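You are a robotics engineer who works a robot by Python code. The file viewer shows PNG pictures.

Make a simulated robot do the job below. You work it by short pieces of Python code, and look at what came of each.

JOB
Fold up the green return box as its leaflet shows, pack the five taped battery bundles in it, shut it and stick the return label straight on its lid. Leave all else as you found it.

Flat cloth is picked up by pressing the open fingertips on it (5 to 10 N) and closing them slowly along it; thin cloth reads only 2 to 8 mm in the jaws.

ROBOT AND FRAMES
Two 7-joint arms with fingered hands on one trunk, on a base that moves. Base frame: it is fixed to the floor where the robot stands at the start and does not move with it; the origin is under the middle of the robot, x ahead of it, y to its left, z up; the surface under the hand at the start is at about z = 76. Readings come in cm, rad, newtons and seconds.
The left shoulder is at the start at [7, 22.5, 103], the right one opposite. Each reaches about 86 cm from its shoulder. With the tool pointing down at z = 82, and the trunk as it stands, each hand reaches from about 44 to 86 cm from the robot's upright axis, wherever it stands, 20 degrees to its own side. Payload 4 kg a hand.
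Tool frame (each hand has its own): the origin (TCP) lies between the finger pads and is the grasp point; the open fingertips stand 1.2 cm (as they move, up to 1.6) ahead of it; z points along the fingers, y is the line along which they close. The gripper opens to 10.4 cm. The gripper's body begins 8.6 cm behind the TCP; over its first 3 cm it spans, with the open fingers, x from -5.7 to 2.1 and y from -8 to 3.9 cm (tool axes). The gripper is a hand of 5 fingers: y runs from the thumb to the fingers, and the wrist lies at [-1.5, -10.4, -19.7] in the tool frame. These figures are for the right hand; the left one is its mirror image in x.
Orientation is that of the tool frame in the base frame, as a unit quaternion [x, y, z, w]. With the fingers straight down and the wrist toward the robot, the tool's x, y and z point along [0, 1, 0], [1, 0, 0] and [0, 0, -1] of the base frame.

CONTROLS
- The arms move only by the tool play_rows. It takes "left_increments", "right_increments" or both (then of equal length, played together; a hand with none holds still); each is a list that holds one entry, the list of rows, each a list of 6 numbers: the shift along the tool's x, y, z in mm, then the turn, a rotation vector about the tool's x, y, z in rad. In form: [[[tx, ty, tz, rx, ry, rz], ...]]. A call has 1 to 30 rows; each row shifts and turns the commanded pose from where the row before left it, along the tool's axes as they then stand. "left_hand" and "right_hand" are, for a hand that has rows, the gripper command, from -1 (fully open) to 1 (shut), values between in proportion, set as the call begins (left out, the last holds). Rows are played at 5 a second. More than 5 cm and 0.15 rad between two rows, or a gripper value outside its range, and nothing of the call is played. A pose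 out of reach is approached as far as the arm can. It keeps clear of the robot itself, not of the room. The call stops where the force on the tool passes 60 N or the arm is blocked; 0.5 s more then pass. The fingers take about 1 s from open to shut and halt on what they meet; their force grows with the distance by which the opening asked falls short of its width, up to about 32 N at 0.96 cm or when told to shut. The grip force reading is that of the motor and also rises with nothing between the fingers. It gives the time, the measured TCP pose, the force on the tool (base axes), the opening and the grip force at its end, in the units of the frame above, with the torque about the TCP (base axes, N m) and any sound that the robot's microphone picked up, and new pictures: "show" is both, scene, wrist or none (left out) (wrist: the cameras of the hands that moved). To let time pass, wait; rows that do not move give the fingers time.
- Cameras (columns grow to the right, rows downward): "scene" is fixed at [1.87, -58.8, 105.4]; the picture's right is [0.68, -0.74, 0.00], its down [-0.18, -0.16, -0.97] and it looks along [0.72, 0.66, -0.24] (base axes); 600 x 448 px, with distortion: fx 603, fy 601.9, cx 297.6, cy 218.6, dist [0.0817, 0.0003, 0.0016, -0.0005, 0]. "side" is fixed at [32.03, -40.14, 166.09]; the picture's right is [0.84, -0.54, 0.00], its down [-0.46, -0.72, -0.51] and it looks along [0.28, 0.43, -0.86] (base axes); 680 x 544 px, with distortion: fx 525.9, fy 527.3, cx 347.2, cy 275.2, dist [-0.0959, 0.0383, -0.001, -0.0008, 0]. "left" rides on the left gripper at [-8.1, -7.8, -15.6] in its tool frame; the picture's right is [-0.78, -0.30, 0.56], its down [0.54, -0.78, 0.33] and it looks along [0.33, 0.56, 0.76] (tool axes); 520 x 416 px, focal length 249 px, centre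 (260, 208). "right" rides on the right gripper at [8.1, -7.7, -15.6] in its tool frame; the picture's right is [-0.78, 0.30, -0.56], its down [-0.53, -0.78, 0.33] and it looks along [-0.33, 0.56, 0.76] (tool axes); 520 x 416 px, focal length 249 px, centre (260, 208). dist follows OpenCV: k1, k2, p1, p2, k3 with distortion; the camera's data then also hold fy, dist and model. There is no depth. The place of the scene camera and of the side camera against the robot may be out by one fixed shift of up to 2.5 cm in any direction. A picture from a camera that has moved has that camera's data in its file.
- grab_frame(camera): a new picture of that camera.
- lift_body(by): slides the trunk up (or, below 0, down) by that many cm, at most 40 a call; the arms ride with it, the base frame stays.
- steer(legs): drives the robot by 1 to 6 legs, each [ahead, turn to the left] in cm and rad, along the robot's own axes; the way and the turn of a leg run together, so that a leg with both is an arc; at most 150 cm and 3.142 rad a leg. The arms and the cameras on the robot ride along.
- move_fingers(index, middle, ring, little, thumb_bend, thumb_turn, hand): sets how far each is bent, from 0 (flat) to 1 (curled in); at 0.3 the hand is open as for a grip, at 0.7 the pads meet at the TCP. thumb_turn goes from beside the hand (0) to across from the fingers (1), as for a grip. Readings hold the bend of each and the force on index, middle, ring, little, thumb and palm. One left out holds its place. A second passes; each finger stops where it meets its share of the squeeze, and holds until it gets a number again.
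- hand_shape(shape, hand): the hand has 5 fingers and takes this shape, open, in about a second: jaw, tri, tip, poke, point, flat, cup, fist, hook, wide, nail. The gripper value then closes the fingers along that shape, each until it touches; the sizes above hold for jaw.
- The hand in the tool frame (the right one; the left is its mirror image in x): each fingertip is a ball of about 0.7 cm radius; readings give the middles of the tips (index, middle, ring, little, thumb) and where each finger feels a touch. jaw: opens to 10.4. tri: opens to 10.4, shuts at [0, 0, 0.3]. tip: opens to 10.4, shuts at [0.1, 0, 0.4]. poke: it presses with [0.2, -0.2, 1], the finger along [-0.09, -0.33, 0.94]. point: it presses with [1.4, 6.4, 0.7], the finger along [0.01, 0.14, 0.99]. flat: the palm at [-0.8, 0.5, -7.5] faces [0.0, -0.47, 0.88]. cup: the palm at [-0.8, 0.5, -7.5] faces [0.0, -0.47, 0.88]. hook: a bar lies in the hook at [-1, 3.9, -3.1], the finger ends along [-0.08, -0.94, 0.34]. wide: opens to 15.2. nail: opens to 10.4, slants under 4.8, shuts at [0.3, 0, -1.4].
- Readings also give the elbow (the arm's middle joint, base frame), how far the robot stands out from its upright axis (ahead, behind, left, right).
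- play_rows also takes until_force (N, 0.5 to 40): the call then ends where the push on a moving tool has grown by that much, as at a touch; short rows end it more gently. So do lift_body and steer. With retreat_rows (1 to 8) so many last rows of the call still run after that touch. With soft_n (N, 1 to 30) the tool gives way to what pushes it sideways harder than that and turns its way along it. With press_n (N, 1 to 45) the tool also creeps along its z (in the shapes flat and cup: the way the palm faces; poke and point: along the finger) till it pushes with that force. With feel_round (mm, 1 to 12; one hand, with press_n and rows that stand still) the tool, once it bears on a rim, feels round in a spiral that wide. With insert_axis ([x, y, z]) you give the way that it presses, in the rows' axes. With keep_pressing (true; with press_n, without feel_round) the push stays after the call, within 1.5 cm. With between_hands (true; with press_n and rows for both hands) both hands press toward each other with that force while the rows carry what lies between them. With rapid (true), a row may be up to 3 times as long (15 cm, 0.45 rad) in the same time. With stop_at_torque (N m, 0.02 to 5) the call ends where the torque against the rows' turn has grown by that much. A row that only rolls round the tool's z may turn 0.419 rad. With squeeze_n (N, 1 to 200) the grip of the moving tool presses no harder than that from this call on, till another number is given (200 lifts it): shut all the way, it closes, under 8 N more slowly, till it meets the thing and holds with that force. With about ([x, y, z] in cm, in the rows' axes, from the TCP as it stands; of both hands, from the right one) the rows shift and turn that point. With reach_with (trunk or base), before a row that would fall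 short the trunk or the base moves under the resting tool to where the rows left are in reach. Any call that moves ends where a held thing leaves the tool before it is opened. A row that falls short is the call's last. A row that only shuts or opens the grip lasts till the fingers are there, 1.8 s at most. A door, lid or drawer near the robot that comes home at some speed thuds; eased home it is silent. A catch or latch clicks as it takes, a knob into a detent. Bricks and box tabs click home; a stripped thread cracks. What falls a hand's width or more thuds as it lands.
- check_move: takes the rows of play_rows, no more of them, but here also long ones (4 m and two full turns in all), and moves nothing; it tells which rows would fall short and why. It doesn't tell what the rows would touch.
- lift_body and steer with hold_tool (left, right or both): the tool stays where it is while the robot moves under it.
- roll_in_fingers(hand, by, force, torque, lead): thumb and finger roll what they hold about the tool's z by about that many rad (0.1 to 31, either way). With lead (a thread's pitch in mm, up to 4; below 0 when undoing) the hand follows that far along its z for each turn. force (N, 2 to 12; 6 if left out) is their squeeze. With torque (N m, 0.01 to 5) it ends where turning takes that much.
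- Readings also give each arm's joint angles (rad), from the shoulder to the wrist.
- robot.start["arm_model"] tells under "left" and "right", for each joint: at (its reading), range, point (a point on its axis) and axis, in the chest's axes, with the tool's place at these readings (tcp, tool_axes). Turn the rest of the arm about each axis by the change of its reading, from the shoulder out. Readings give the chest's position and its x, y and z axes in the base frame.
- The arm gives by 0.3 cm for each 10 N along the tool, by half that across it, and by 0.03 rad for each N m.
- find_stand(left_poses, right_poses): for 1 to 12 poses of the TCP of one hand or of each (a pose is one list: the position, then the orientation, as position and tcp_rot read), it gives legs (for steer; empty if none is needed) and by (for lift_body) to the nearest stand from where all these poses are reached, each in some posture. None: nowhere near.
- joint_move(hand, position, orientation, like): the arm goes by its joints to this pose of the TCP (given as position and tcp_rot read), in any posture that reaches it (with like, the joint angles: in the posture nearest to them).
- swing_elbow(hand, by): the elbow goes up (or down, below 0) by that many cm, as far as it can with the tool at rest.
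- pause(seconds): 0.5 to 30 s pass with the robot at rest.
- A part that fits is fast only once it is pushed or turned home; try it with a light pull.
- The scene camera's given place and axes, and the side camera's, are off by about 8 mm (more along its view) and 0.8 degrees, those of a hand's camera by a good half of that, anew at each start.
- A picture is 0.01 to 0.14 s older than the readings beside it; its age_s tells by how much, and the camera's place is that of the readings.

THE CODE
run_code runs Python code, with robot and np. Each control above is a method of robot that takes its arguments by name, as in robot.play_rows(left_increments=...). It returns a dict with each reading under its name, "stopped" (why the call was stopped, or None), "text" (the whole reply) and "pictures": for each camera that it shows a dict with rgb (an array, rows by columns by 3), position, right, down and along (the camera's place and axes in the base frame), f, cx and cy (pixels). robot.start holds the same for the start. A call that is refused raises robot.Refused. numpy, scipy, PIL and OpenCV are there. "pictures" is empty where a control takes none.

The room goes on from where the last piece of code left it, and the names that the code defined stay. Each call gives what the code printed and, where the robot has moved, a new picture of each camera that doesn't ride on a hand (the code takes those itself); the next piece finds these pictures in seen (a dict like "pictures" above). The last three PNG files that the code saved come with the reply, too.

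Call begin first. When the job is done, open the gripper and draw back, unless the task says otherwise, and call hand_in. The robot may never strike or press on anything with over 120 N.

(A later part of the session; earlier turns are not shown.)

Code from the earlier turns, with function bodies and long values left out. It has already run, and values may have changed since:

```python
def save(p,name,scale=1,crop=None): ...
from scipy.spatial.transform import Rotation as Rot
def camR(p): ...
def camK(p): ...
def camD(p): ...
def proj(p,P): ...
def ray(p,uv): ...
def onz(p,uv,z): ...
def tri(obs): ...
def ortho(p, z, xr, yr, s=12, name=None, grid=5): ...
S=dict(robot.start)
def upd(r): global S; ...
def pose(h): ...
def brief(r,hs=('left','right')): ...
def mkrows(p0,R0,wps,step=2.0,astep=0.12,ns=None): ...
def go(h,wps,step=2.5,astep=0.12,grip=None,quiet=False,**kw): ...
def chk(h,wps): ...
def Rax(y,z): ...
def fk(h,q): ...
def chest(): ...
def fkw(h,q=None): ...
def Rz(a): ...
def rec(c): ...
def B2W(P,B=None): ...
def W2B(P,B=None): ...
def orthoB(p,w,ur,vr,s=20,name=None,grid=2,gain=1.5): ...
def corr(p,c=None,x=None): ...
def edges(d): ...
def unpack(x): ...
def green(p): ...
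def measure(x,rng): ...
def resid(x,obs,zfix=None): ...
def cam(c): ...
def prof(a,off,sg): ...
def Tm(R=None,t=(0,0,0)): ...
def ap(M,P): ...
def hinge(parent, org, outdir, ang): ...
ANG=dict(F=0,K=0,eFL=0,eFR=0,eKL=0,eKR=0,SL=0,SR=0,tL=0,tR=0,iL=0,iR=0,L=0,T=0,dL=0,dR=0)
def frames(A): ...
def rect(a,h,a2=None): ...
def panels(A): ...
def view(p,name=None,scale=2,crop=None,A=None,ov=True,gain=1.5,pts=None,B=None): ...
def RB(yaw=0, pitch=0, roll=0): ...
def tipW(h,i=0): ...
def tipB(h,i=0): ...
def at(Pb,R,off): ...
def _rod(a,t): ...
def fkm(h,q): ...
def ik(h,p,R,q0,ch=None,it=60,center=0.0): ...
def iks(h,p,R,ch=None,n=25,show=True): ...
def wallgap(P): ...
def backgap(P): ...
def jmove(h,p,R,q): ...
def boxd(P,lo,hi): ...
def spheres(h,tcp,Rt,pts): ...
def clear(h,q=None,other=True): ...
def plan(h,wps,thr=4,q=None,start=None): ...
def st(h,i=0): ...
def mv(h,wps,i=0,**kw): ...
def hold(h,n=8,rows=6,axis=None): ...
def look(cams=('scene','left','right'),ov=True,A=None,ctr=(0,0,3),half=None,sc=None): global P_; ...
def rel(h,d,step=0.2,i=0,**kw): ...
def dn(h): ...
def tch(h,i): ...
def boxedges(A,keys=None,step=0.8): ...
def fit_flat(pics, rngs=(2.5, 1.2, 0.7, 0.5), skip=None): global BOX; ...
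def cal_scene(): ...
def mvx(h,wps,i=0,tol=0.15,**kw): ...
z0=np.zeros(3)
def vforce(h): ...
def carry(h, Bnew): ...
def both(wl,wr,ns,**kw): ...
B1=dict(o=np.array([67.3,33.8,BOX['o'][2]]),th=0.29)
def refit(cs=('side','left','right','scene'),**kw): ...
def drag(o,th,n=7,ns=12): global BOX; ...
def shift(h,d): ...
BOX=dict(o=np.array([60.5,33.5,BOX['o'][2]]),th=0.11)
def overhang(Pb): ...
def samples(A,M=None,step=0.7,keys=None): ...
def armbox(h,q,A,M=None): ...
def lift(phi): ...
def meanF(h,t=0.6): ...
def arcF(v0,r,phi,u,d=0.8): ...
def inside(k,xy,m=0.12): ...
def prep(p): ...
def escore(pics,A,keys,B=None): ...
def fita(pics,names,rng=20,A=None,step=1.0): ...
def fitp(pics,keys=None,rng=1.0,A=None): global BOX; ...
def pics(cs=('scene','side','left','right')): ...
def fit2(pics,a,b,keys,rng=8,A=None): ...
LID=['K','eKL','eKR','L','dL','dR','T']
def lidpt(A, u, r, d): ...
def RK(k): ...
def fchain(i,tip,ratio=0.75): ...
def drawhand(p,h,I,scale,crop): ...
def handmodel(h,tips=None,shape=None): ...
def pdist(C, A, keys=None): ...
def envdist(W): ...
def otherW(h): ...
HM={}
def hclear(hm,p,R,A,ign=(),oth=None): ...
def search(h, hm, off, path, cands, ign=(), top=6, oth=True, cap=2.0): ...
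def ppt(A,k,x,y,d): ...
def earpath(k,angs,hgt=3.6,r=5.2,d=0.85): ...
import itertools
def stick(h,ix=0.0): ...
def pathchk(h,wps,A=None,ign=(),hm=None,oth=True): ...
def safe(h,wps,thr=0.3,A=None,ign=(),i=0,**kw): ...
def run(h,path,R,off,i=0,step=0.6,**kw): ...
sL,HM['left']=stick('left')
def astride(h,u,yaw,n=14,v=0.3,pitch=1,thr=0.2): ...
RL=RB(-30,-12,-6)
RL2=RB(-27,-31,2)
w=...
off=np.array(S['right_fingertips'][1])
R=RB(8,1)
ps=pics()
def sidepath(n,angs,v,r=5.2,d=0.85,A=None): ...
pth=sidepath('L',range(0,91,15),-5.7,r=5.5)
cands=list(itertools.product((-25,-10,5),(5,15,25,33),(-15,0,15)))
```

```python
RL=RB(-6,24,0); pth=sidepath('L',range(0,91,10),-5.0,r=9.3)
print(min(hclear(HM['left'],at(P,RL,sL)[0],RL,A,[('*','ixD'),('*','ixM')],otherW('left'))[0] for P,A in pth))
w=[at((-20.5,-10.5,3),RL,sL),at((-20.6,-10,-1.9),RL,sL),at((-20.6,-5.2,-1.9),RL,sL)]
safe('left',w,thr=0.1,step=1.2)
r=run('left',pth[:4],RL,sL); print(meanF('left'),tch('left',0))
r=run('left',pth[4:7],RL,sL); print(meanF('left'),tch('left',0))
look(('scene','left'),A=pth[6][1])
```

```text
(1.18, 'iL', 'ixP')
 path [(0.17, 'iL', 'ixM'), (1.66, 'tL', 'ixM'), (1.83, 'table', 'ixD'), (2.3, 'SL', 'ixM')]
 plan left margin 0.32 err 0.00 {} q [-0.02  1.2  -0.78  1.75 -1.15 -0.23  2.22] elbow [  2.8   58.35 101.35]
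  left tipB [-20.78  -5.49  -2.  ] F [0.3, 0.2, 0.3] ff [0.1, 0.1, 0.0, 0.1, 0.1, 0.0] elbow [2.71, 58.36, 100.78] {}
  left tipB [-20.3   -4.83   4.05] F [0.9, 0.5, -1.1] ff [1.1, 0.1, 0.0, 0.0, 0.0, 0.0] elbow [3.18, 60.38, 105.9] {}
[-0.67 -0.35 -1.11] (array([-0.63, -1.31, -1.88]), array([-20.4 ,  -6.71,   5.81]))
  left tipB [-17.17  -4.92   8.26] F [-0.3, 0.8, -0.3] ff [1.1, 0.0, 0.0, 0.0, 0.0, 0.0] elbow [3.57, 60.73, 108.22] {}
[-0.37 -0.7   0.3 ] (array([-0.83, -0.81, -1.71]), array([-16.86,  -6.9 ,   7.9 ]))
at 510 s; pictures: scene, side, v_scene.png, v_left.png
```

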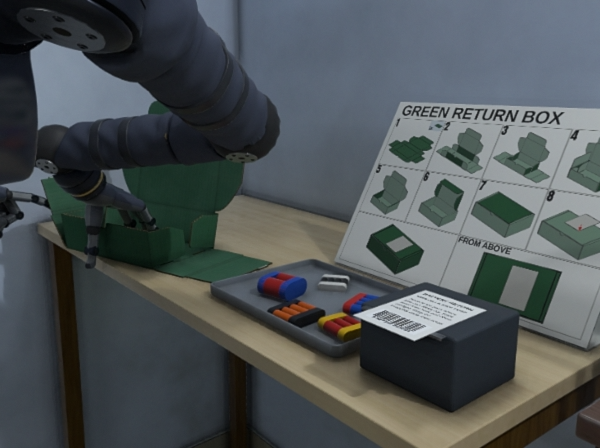

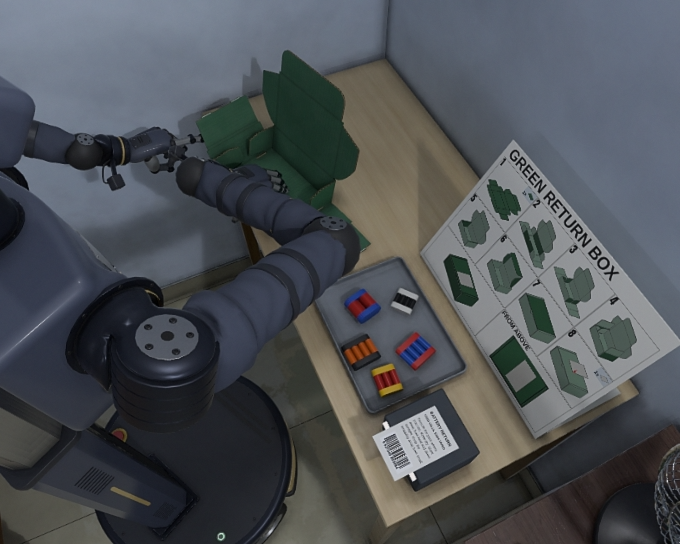

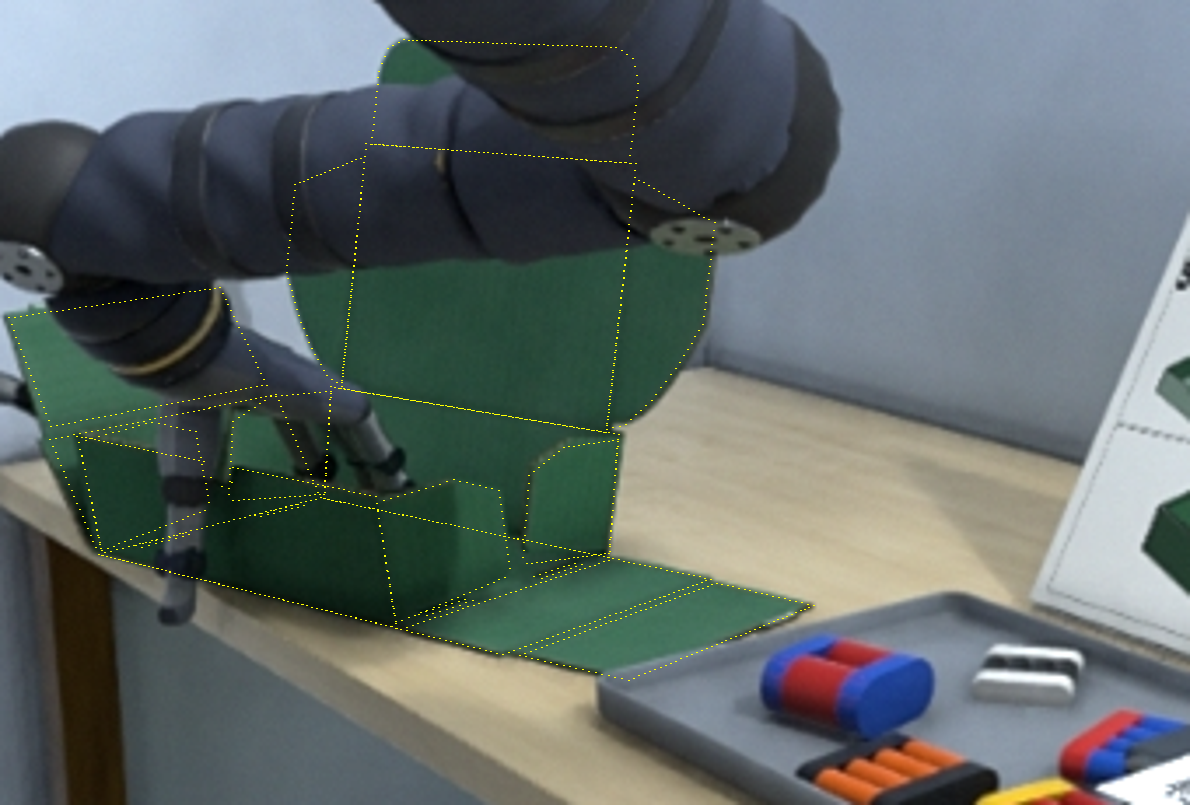

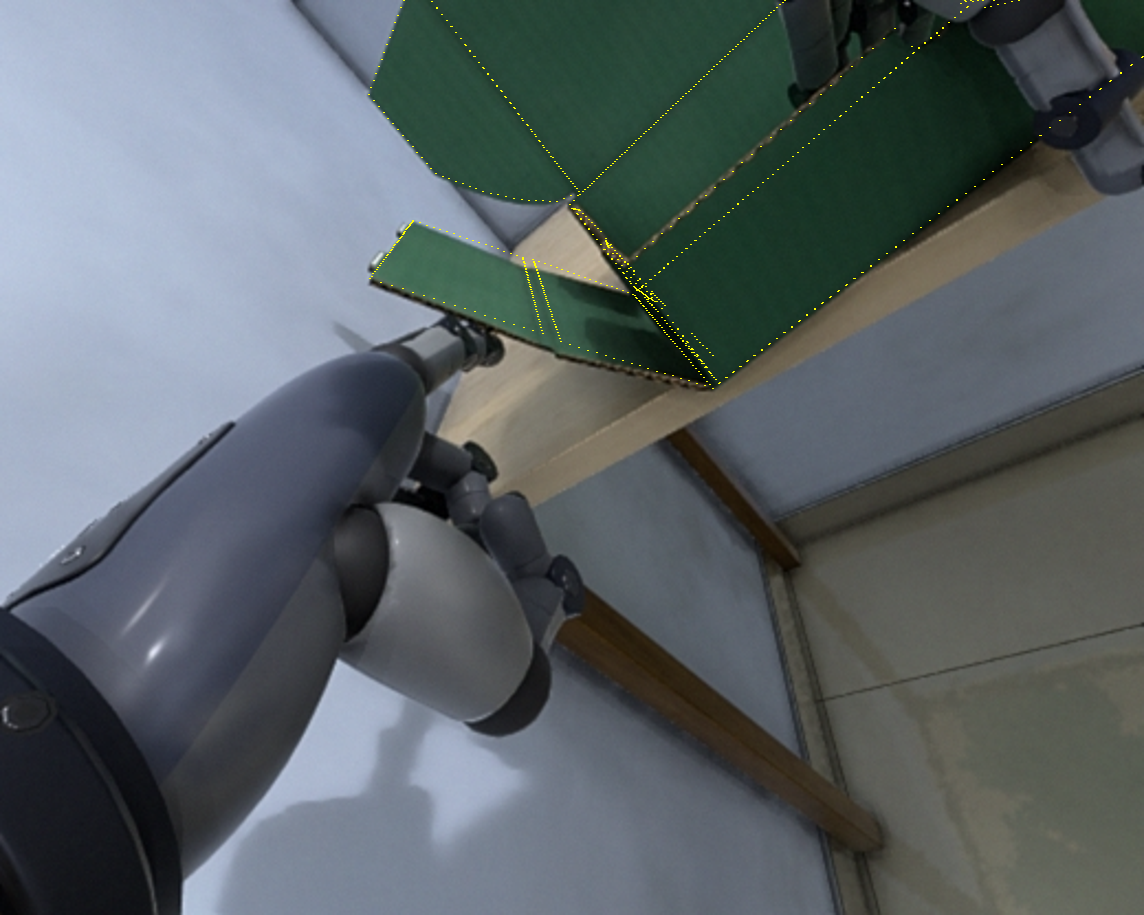

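```python
pth=sidepath('L',[70,80,88,94],-4.8,r=9.3)
print(min(hclear(HM['left'],at(P,RL,sL)[0],RL,A,[('*','ixD'),('*','ixM')],otherW('left'))[0] for P,A in pth))
r=run('left',pth,RL,sL); print(meanF('left'),tch('left',0))
def fit3(pics,n,A=None,rs=8,rt=12):
    A=ANG if A is None else A; S_,t_,i_='S'+n,'t'+n,'i'+n; keys=[S_,t_,i_]
    for it in range(2):
        tot=A[S_]+A[t_]+A[i_]; best=None
        for ds in np.arange(-rs,rs+.1,2. if it==0 else 1.):
            for dt in np.arange(-rt,rt+.1,3. if it==0 else 1.5):
                B=dict(A); B[S_]+=ds; B[t_]+=(dt-ds)/2; B[i_]+=(dt-ds)/2; s=escore(pics,B,keys)
                if best is None or s>best[0]: best=(s,B)
        A.update(best[1]); rs,rt=2,3
    print('  ',S_,A[S_],'fold',A[t_]+A[i_],'score %.0f'%best[0])
A=dict(ANG,SL=88,tL=4,iL=4); ps=pics(); fitp(ps,['base','F','K','L','T','dL','dR','SR','iR'],rng=0.4,A=A); fit3(ps,'L',A)
look(('scene','left'),A=A)
```

```text
(1.21, 'iL', 'ixP')
  left tipB [-11.8   -4.57   9.85] F [0.3, 0.7, -0.5] ff [0.9, 0.1, 0.0, 0.0, 0.0, 0.0] elbow [4.39, 60.84, 106.44] {}
[-1.38 -0.46  1.02] (array([-0.99, -1.14, -1.32]), array([-11.71,  -6.36,  10.17]))
  pose [60.43 33.67] 0.1413 moved [0.01 0.06 0.05] score 758
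   SL 96.0 fold -12.0 score 186
at 514 s; pictures: scene, side, v_scene.png, v_left.png
```

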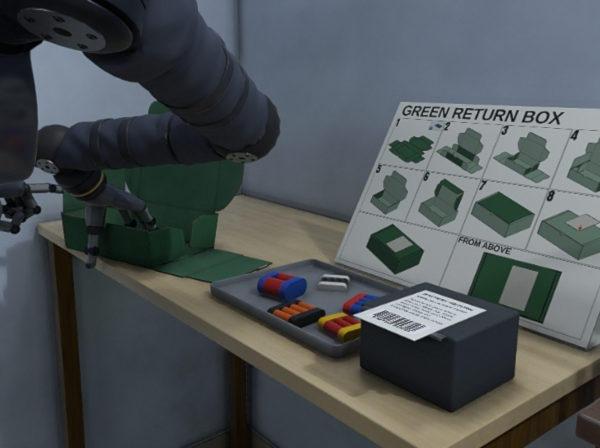

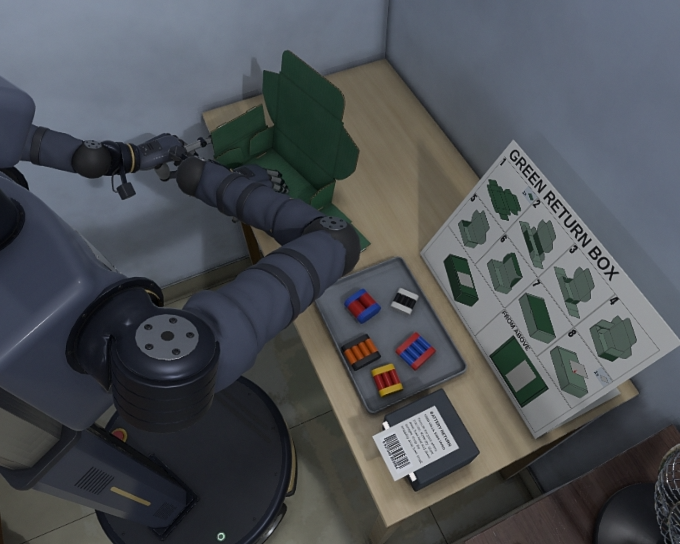

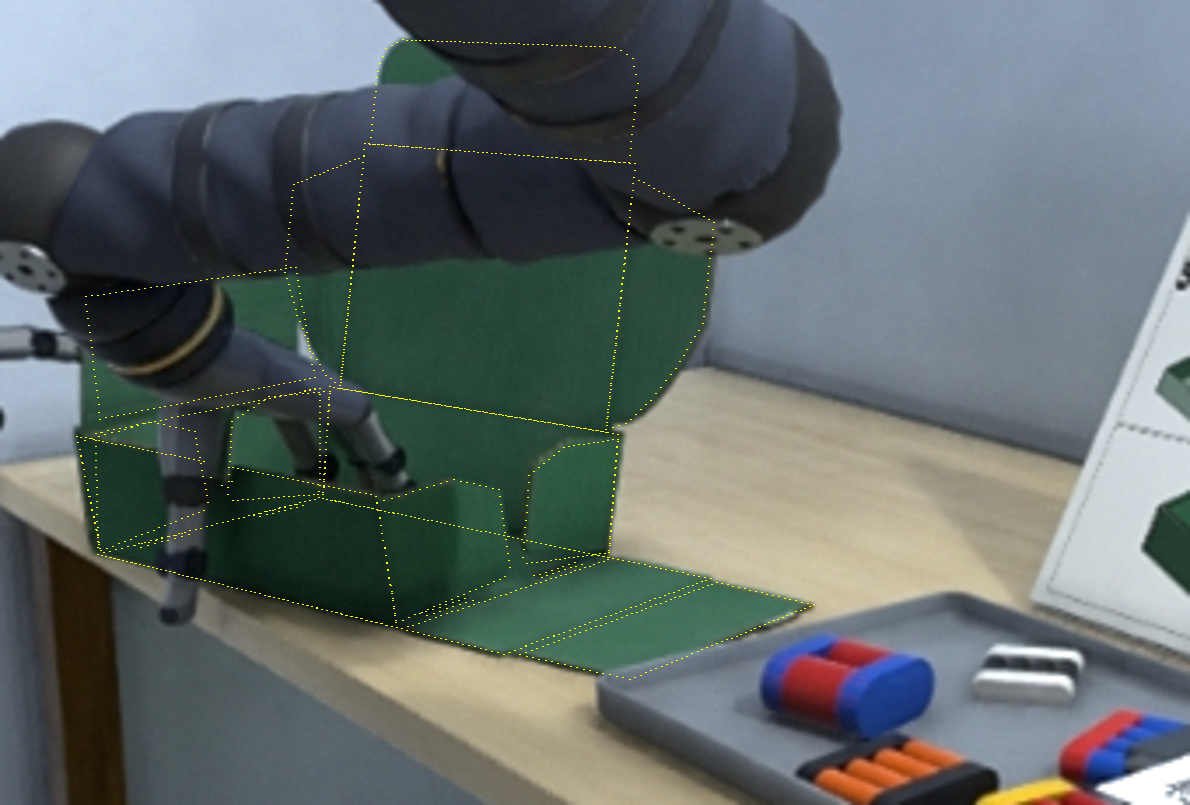

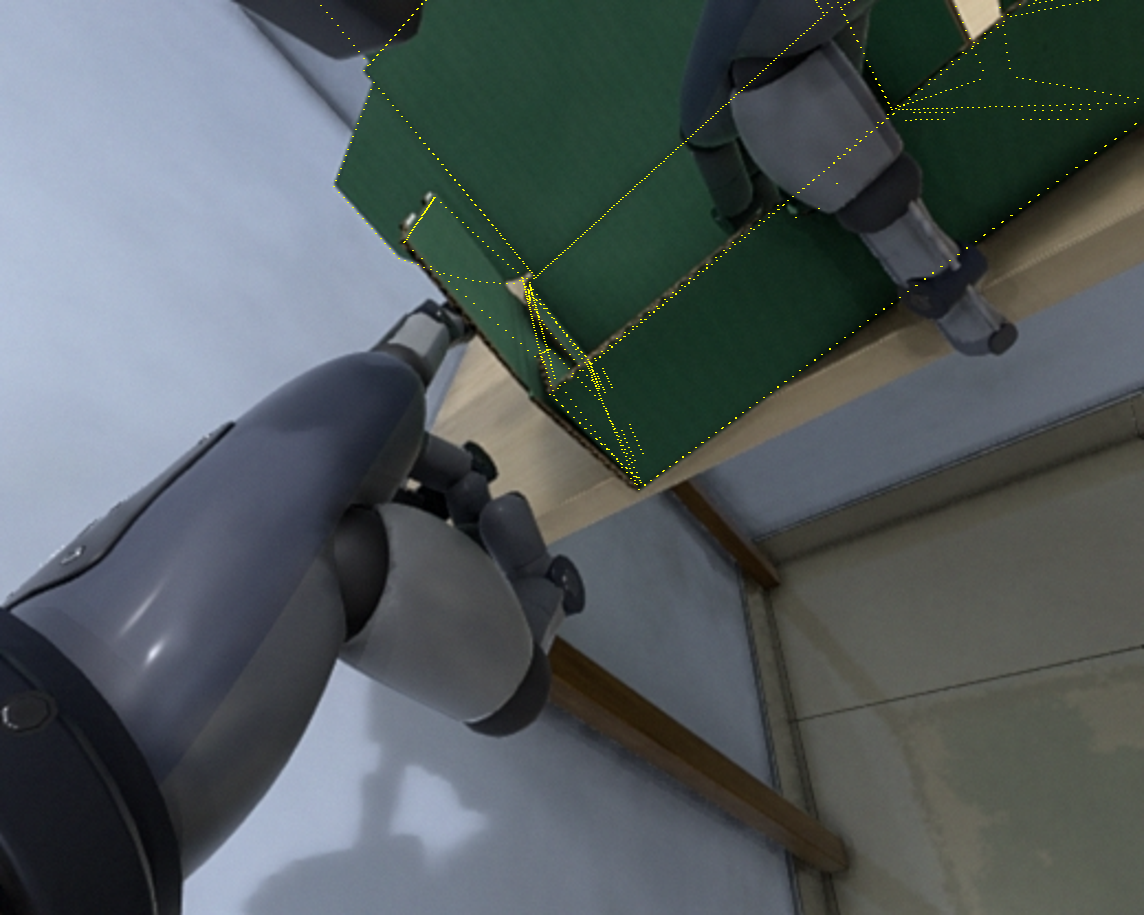

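```python
r=run('left',sidepath('L',[85,75,65,55,45],-4.8,r=9.3),RL,sL,step=0.8)
r=rel('left',(0,-4,0),step=1)
ANG.update(SL=58,tL=1,iL=1); ps=pics(); fit3(ps,'L',rs=8,rt=6)
look(('scene','left'))
```

```text
left tipB [-18.63  -4.8    5.68] F [0.6, -0.3, 0.2] ff [0.0, 0.0, 0.0, 0.1, 0.0, 0.0] elbow [3.42, 60.58, 107.75] {}
  left tipB [-18.56  -9.04   5.71] F [-0.2, -0.8, -0.1] ff [0.0, 0.1, 0.0, 0.2, 0.0, 0.0] elbow [2.36, 60.74, 110.53] {}
   SL 59.0 fold 7.0 score 146
at 519 s; pictures: scene, side, v_scene.png, v_left.png
```

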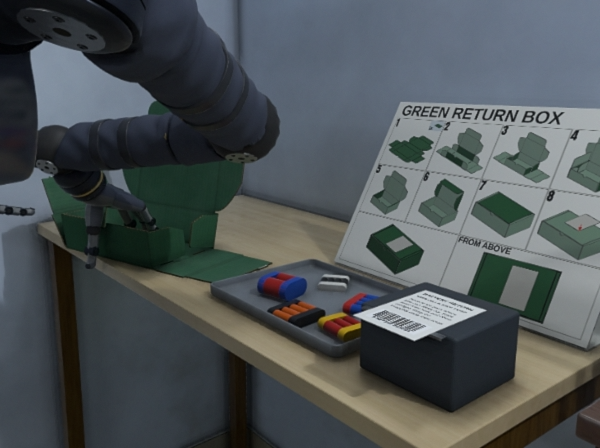

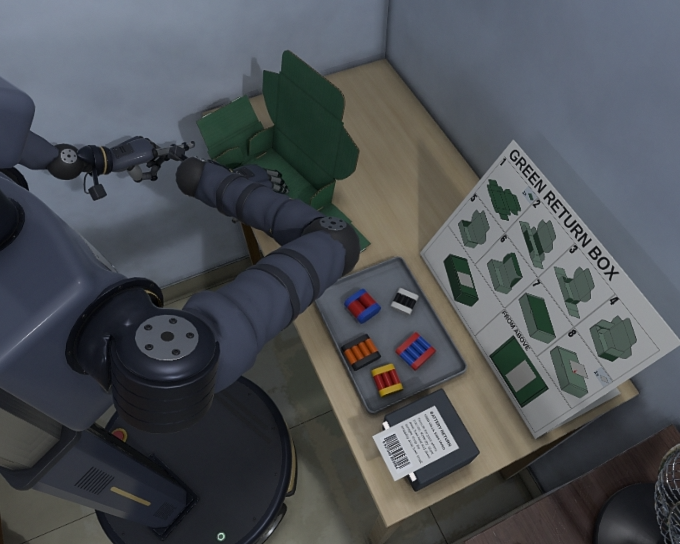

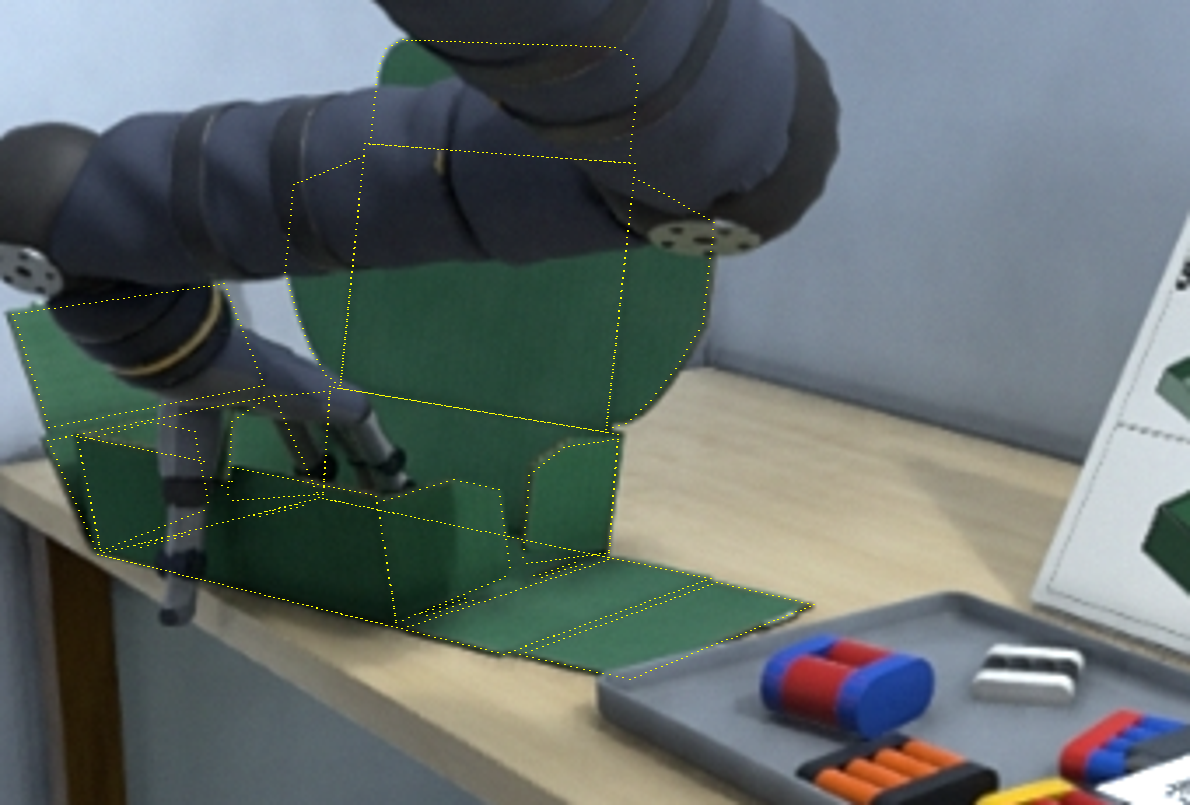

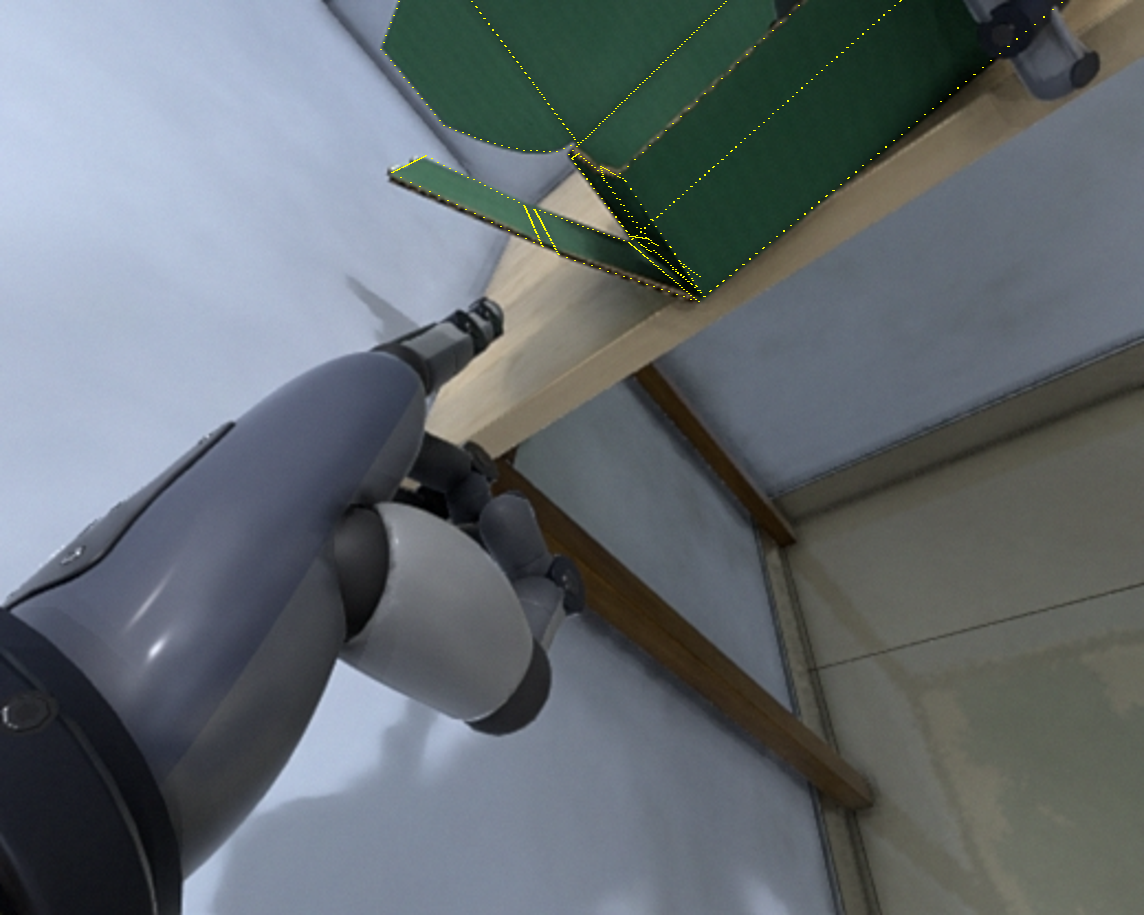

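```python
r=rel('right',(0,-0.3,10),i=1,step=1.2)
safe('right',[at((18,-6,16),RB(15,0),np.array(S['right_fingertips'][1]))],i=1)
sR,HM['right']=stick('right')
safe('left',[at((-17,-9,12),RB(-6,15),sL),at((-6,-2,16),RB(0,7),sL)])
r=upd(robot.hand_shape(shape='jaw',hand='left')); r=upd(robot.play_rows(left_increments=[[[0]*6]*8],left_hand=0.0)); r=upd(robot.pause(seconds=2)); HM['left']=handmodel('left'); print(S['left_fingertips'],S['left_grip_width'],S['left_joint angles'])
ps=pics(); fitp(ps,['base','F','K','L','T','dL','dR','SR','iR'],rng=0.4); fita(ps,['F'],6)
RL=RB(0,7); G=ppt(ANG,'F',3.0,3.6,0); print(G)
w=[at(G+[0,-1,7],RL,z0),at(G,RL,z0)]; pathchk('left',w); plan('left',w)
look(('scene','left'))
```

```text
right tipB [0.95 0.6  8.74] F [0.1, 0.2, -0.5] ff [0.0, 0.1, 0.0, 0.1, 0.0, 0.1] elbow [56.75, -0.5, 104.3] {}
 path [(3.73, 'F', 'thD'), (5.59, 'eFR', 'midD'), (6.55, 'eKR', 'ringD'), (6.98, 'L', 'midM')]
 plan right margin 0.07 err 0.00 {} q [ 1.32  0.53 -1.43  2.44  0.79 -1.86  1.67] elbow [ 59.32 -17.12 107.5 ]
  right tipB [17.84 -6.05 16.27] F [-0.2, 1.1, 0.4] ff [0.0, 0.0, 0.1, 0.0, 0.0, 0.0] elbow [59.82, -17.12, 110.95] {}
right [[1.12, 8.93, -1.58], [-0.96, -0.37, -4.65], [-2.49, -0.71, -5.41], [-3.69, -0.96, -6.19], [0.71, -0.07, -4.07]]
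 path [(1.57, 'iL', 'ixD'), (3.12, 'tL', 'ixD'), (3.37, 'SL', 'ixD'), (6.47, 'F', 'ixD')]
 plan left margin 0.07 err 0.00 {} q [ 0.4   0.92 -0.56  2.43  0.54 -1.43  0.8 ] elbow [12.56 57.04 96.07]
  left tipB [-5.99 -2.02 15.96] F [-0.5, 0.4, 0.4] ff [0.0, 0.0, 0.1, 0.0, 0.0, 0.0] elbow [13.09, 57.87, 97.0] {}
[[-0.62, 3.36, 0.47], [1.13, 3.33, 0.4], [2.71, 3.46, 0.02], [4.26, 3.55, -1.21], [-0.08, -3.22, 0.33]] 5.14 [0.443, 0.949, -0.613, 2.435, 0.552, -1.426, 0.836]
  pose [60.38 33.6 ] 0.1425 moved [-0.05 -0.08  0.02] score 1042
  F 84.0 score 166/148;
[-3.   -7.52  3.5 ]
 path [(2.4, 'F', 'thD'), (2.73, 'base', 'ixD'), (2.78, 'eFL', 'litM'), (2.91, 'table', 'ixD')]
 plan left margin 0.17 err 0.00 {} q [ 0.39  0.74 -0.81  2.21  0.26 -1.3   0.84] elbow [15.3  53.32 91.71]
at 539 s; pictures: scene, side, v_scene.png, v_left.png
```

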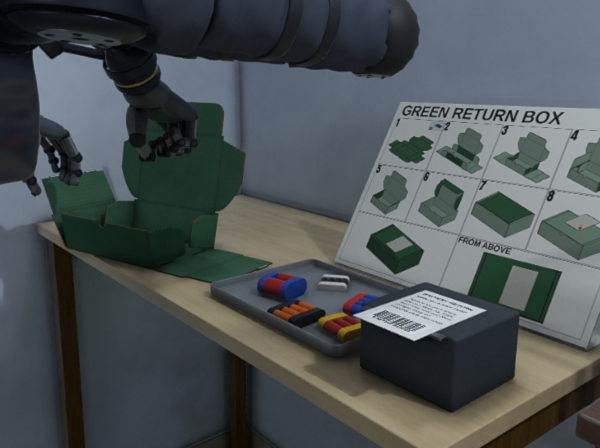

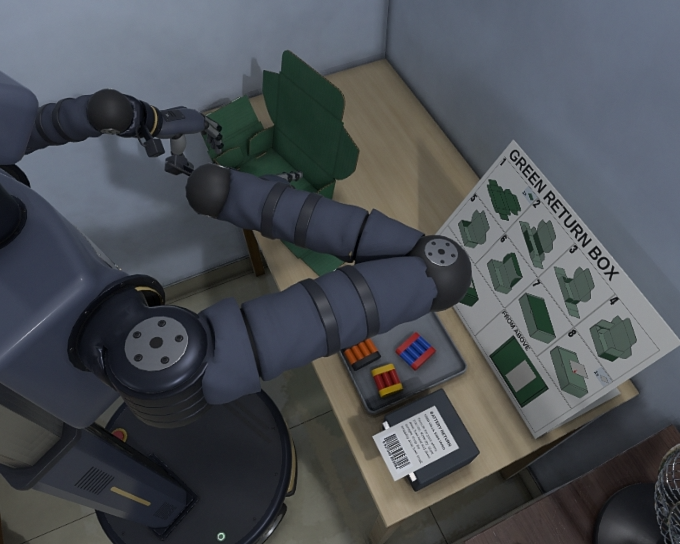

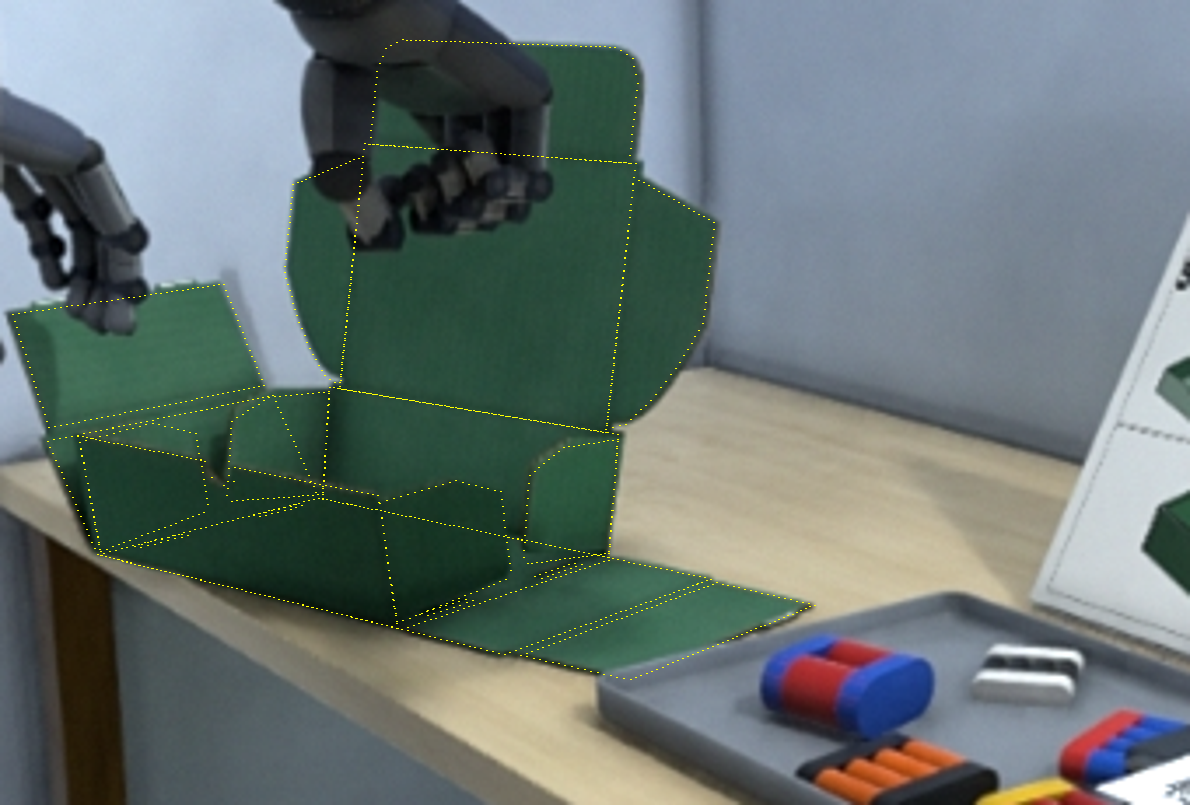

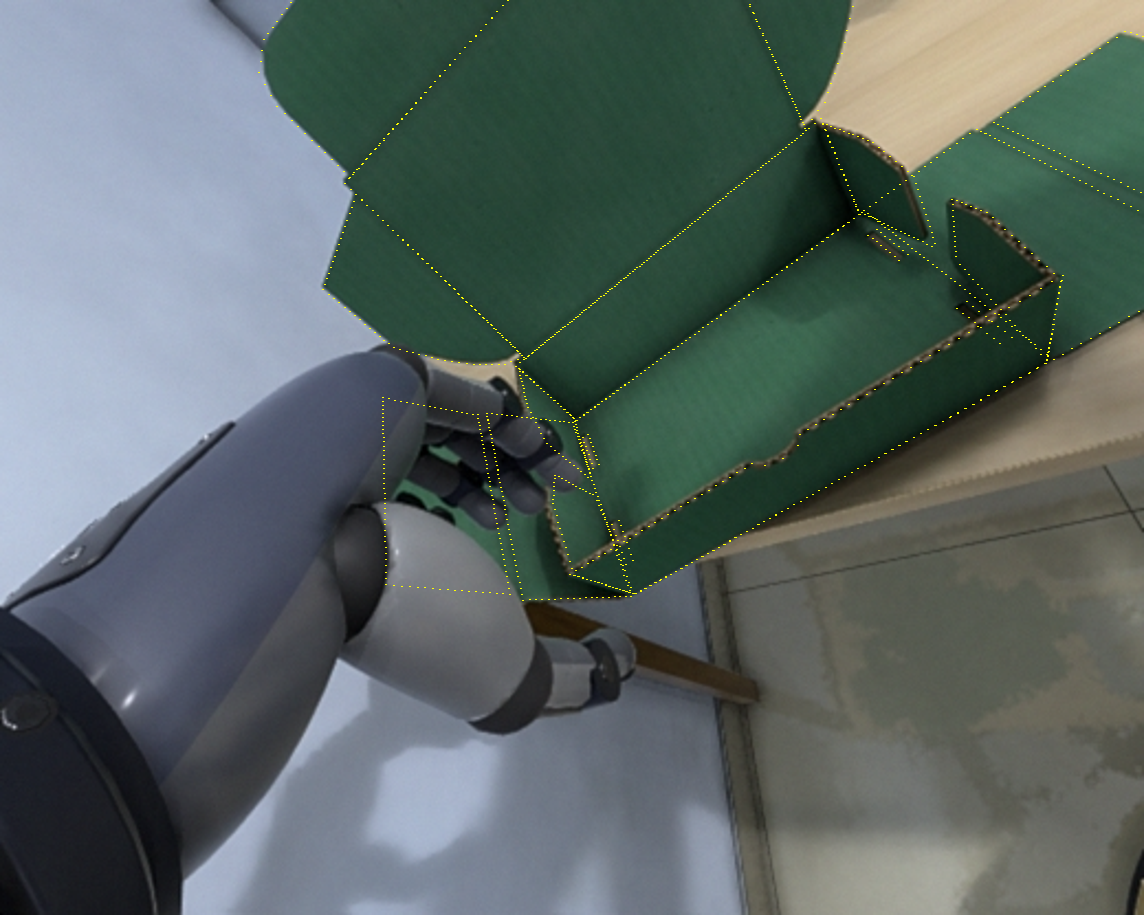

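```python
r=upd(robot.hand_shape(shape='tri',hand='left')); r=upd(robot.play_rows(left_increments=[[[0]*6]*8],left_hand=0.2)); r=upd(robot.pause(seconds=1.5)); HM['left']=handmodel('left')
sR=np.array(S['right_fingertips'][0]); HM['right']=handmodel('right',shape='poke'); print(sR,S['left_grip_width'])
RL=RB(0,6); G=ppt(ANG,'F',4.3,3.4,0)
safe('left',[at(G+[0,-1,7],RL,z0),at(G,RL,z0)])
r=upd(robot.play_rows(left_increments=[[[0]*6]*10],left_hand=1,squeeze_n=18)); st('left'); print(S['left_grip_width'],S['left_fingertips'])
B1=dict(o=np.array([65.5,36.5,BOX['o'][2]]),th=0.15)
w=[carry('left',B1)]; plan('left',w)
r=mv('left',w,step=0.8); BOX=B1
ps=pics(); fitp(ps,['base','F','K','L','T','dL','dR','SR','iR'],rng=0.8); fita(ps,['F'],6)
look(('scene','right'))
```

```text
[ 1.19  9.83 -2.68] 4.07
 path [(-0.17, 'F', 'ringM'), (2.15, 'eFL', 'litP'), (2.52, 'base', 'ixD'), (2.69, 'table', 'ixD')]
 plan left margin 0.18 err 0.00 {} q [ 0.39  0.77 -0.78  2.19  0.31 -1.28  0.81] elbow [14.78 53.89 92.25]
Traceback (most recent call last):
  File "code71", line 5, in <module>
    safe('left',[at(G+[0,-1,7],RL,z0),at(G,RL,z0)])
    ~~~~^^^^^^^^^^^^^^^^^^^^^^^^^^^^^^^^^^^^^^^^^^^
  File "code58", line 13, in safe
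    if m<thr: raise RuntimeError('path too close')
              ^^^^^^^^^^^^^^^^^^^^^^^^^^^^^^^^^^^^
RuntimeError: path too close
at 544 s; pictures: scene, side
```

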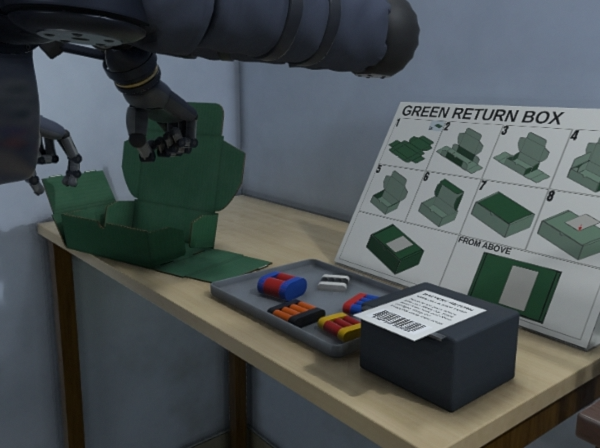

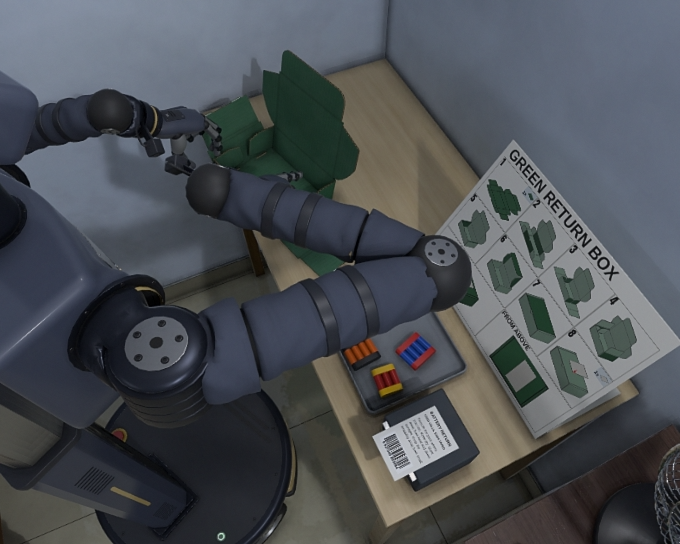

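```python
r=upd(robot.hand_shape(shape='jaw',hand='left')); r=upd(robot.play_rows(left_increments=[[[0]*6]*8],left_hand=0.2)); r=upd(robot.pause(seconds=2.5)); HM['left']=handmodel('left')
RL=RB(0,6); G=ppt(ANG,'F',3.8,3.4,0)
safe('left',[at(G+[0,-1,7],RL,z0),at(G,RL,z0)])
r=upd(robot.play_rows(left_increments=[[[0]*6]*10],left_hand=1,squeeze_n=18)); st('left'); print(S['left_grip_width'],S['left_fingertips'])
B1=dict(o=np.array([65.5,36.5,BOX['o'][2]]),th=0.15)
w=[carry('left',B1)]; plan('left',w)
r=mv('left',w,step=0.8); BOX=B1
ps=pics(); fitp(ps,['base','F','K','L','T','dL','dR','SR','iR'],rng=0.8); fita(ps,['F'],6)
look(('scene','right'))
```

```text
path [(1.85, 'F', 'ringD'), (2.03, 'eFL', 'litM'), (2.49, 'base', 'midD'), (2.66, 'table', 'midD')]
 plan left margin 0.18 err 0.00 {} q [ 0.39  0.76 -0.79  2.2   0.3  -1.29  0.82] elbow [15.08 53.66 92.04]
  left tipB [-3.32 -4.65  3.25] F [-0.5, -0.3, -0.5] ff [0.0, 0.0, 0.0, 0.0, 0.1, 0.1] elbow [14.81, 54.02, 91.84] {}
  left tipB [-3.38 -6.96  2.91] F [0.3, -1.4, 0.8] ff [9.2, 5.1, 1.1, 0.2, 15.8, 0.0] elbow [15.1, 53.55, 91.72] {}
0.0 [[-0.54, 0.57, 0.47], [1.12, 0.49, 0.41], [2.73, 0.26, -0.02], [4.2, 0.21, -1.22], [-0.09, -0.81, 0.36]]
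 plan left margin 0.50 err 0.00 {} q [ 0.5   0.71 -0.77  2.01  0.38 -1.22  0.72] elbow [18.08 53.43 92.39]
  left tipB [-5.54 -1.38  2.95] F [1.0, 1.5, -0.7] ff [10.0, 5.1, 0.7, 0.3, 16.0, 0.0] elbow [18.19, 53.59, 92.57] {}
  pose [65.48 37.45] 0.2656 moved [-0.02  0.95  1.73] score 973
  F 87.0 score 166/142;
at 558 s; pictures: scene, side, v_scene.png, v_right.png
```

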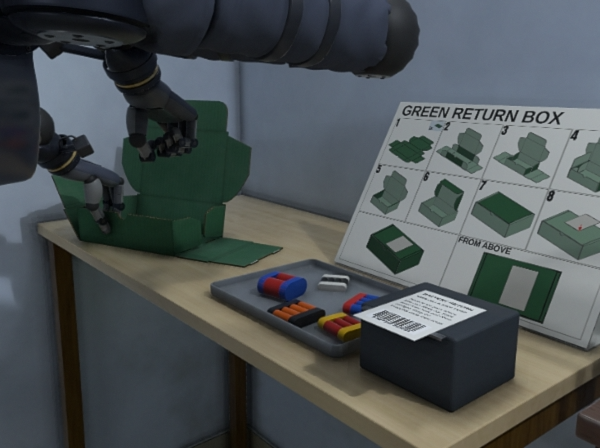

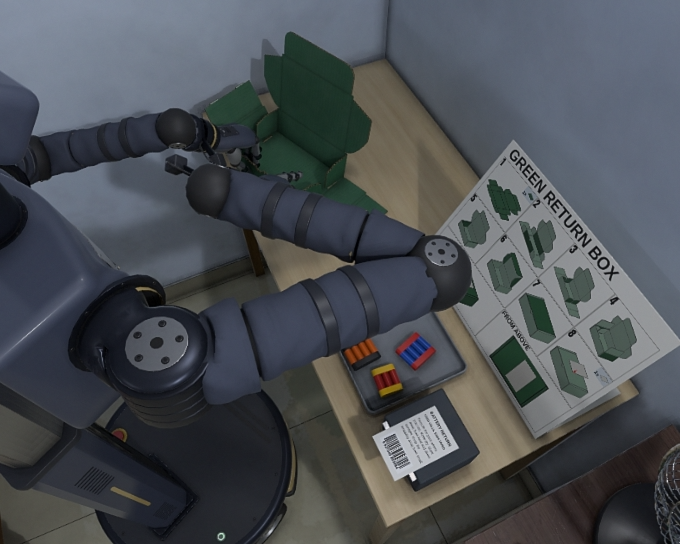

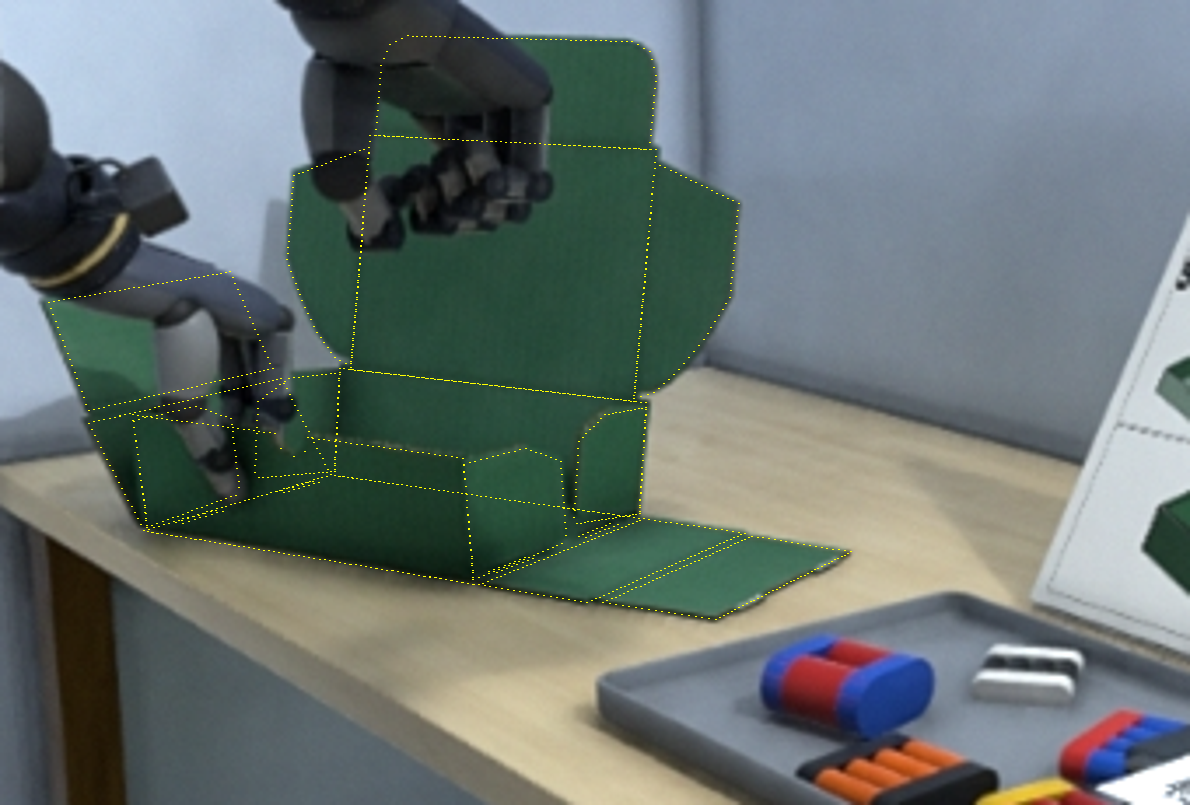

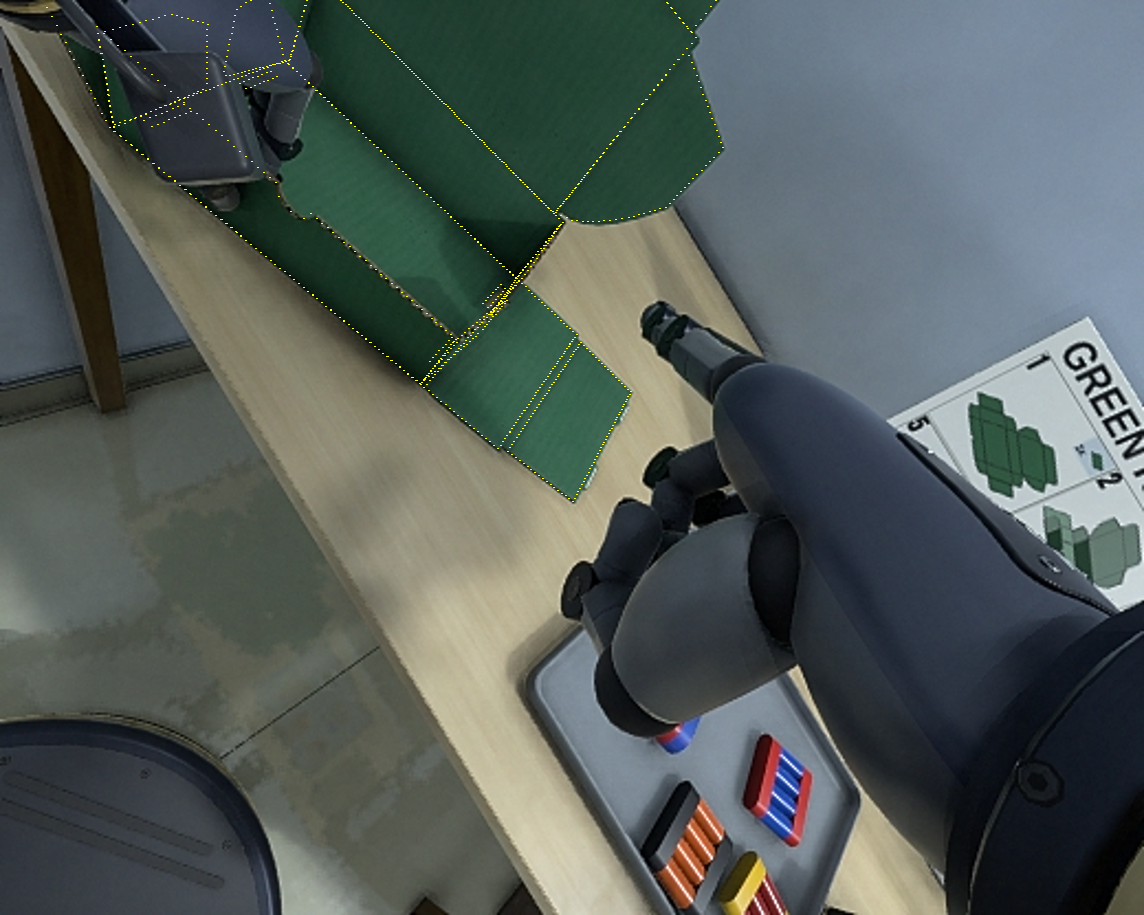

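```python
def about(h,Pb,axisb,deg,frm=None):
    p,R=frm or pose(h); c=B2W(Pb); a=B2W(axisb)-BOX['o']; Q=Rot.from_rotvec(a*np.radians(deg)); return (c+Q.apply(p-c),Q*R)
L0=pose('left')
RR=RB(-5,-3)
w=[at((21.5,-9,9),RR,sR),at((21.5,-9.2,0.9),RR,sR)]
pth=sidepath('R',range(20,95,10),-4.9,r=9.8)
def RSR(j): return RB(-5+25*j/7,-3+20*j/7)
pathchk('right',w); plan('right',w+[at(P,RSR(j),sR) for j,(P,A) in enumerate(pth)])
print([hclear(HM['right'],at(P,RSR(j),sR)[0],RSR(j),A,[('*','ixD'),('*','ixM')],otherW('right'))[0] for j,(P,A) in enumerate(pth)])
safe('right',w,thr=0.2)
r=mv('left',[about('left',(0,7.14,0),(1,0,0),-a,L0) for a in(6.5,13.5)],step=0.6)
look(('scene','right'),ov=False)
```

```text
path [(0.37, 'table', 'ixD'), (0.94, 'tray', 'litP'), (1.91, 'iR', 'ixD'), (3.16, 'tR', 'ixD')]
 plan right margin 0.09 err 0.00 {'table': (1.9, 'hand'), 'tray': (-0.4, 'hand')} q [ 1.27  0.56 -1.93  2.19  0.07 -1.34  1.72] elbow [ 58.65 -18.61 105.22]
[(1.29, 'iR', 'ixP'), (1.02, 'iR', 'ixP'), (0.74, 'iR', 'ixP'), (0.57, 'iR', 'ixP'), (0.63, 'iR', 'ixP'), (0.95, 'iR', 'ixP'), (1.39, 'iR', 'ixP'), (1.86, 'iR', 'ixP')]
 path [(0.37, 'table', 'ixD'), (0.94, 'tray', 'litP'), (1.91, 'iR', 'ixD'), (3.16, 'tR', 'ixD')]
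 plan right margin 0.09 err 0.00 {'tray': (-0.4, 'hand')} q [ 1.13  0.56 -1.85  2.2   0.4  -1.62  1.95] elbow [ 57.31 -18.99 101.73]
  right tipB [21.73 -9.22  0.59] F [0.2, 0.1, -0.3] ff [0.0, 0.1, 0.1, 0.0, 0.1, 0.1] elbow [57.07, -19.07, 101.67] {'table': (1.9, 'hand'), 'tray': (-0.5, 'hand')}
  refine
  right tipB [21.48 -9.19  0.91] F [0.3, 1.3, 0.7] ff [0.1, 0.0, 0.0, 0.0, 0.1, 0.0] elbow [56.81, -18.96, 101.39] {'table': (2.1, 'hand'), 'tray': (-0.2, 'hand')}
  left tipB [-2.93 -5.61  6.12] F [-0.4, -0.4, -0.5] ff [11.1, 3.7, 0.9, 0.4, 15.9, 0.0] elbow [23.84, 53.21, 94.92] {}
at 563 s; pictures: scene, side, v_scene.png, v_right.png
```

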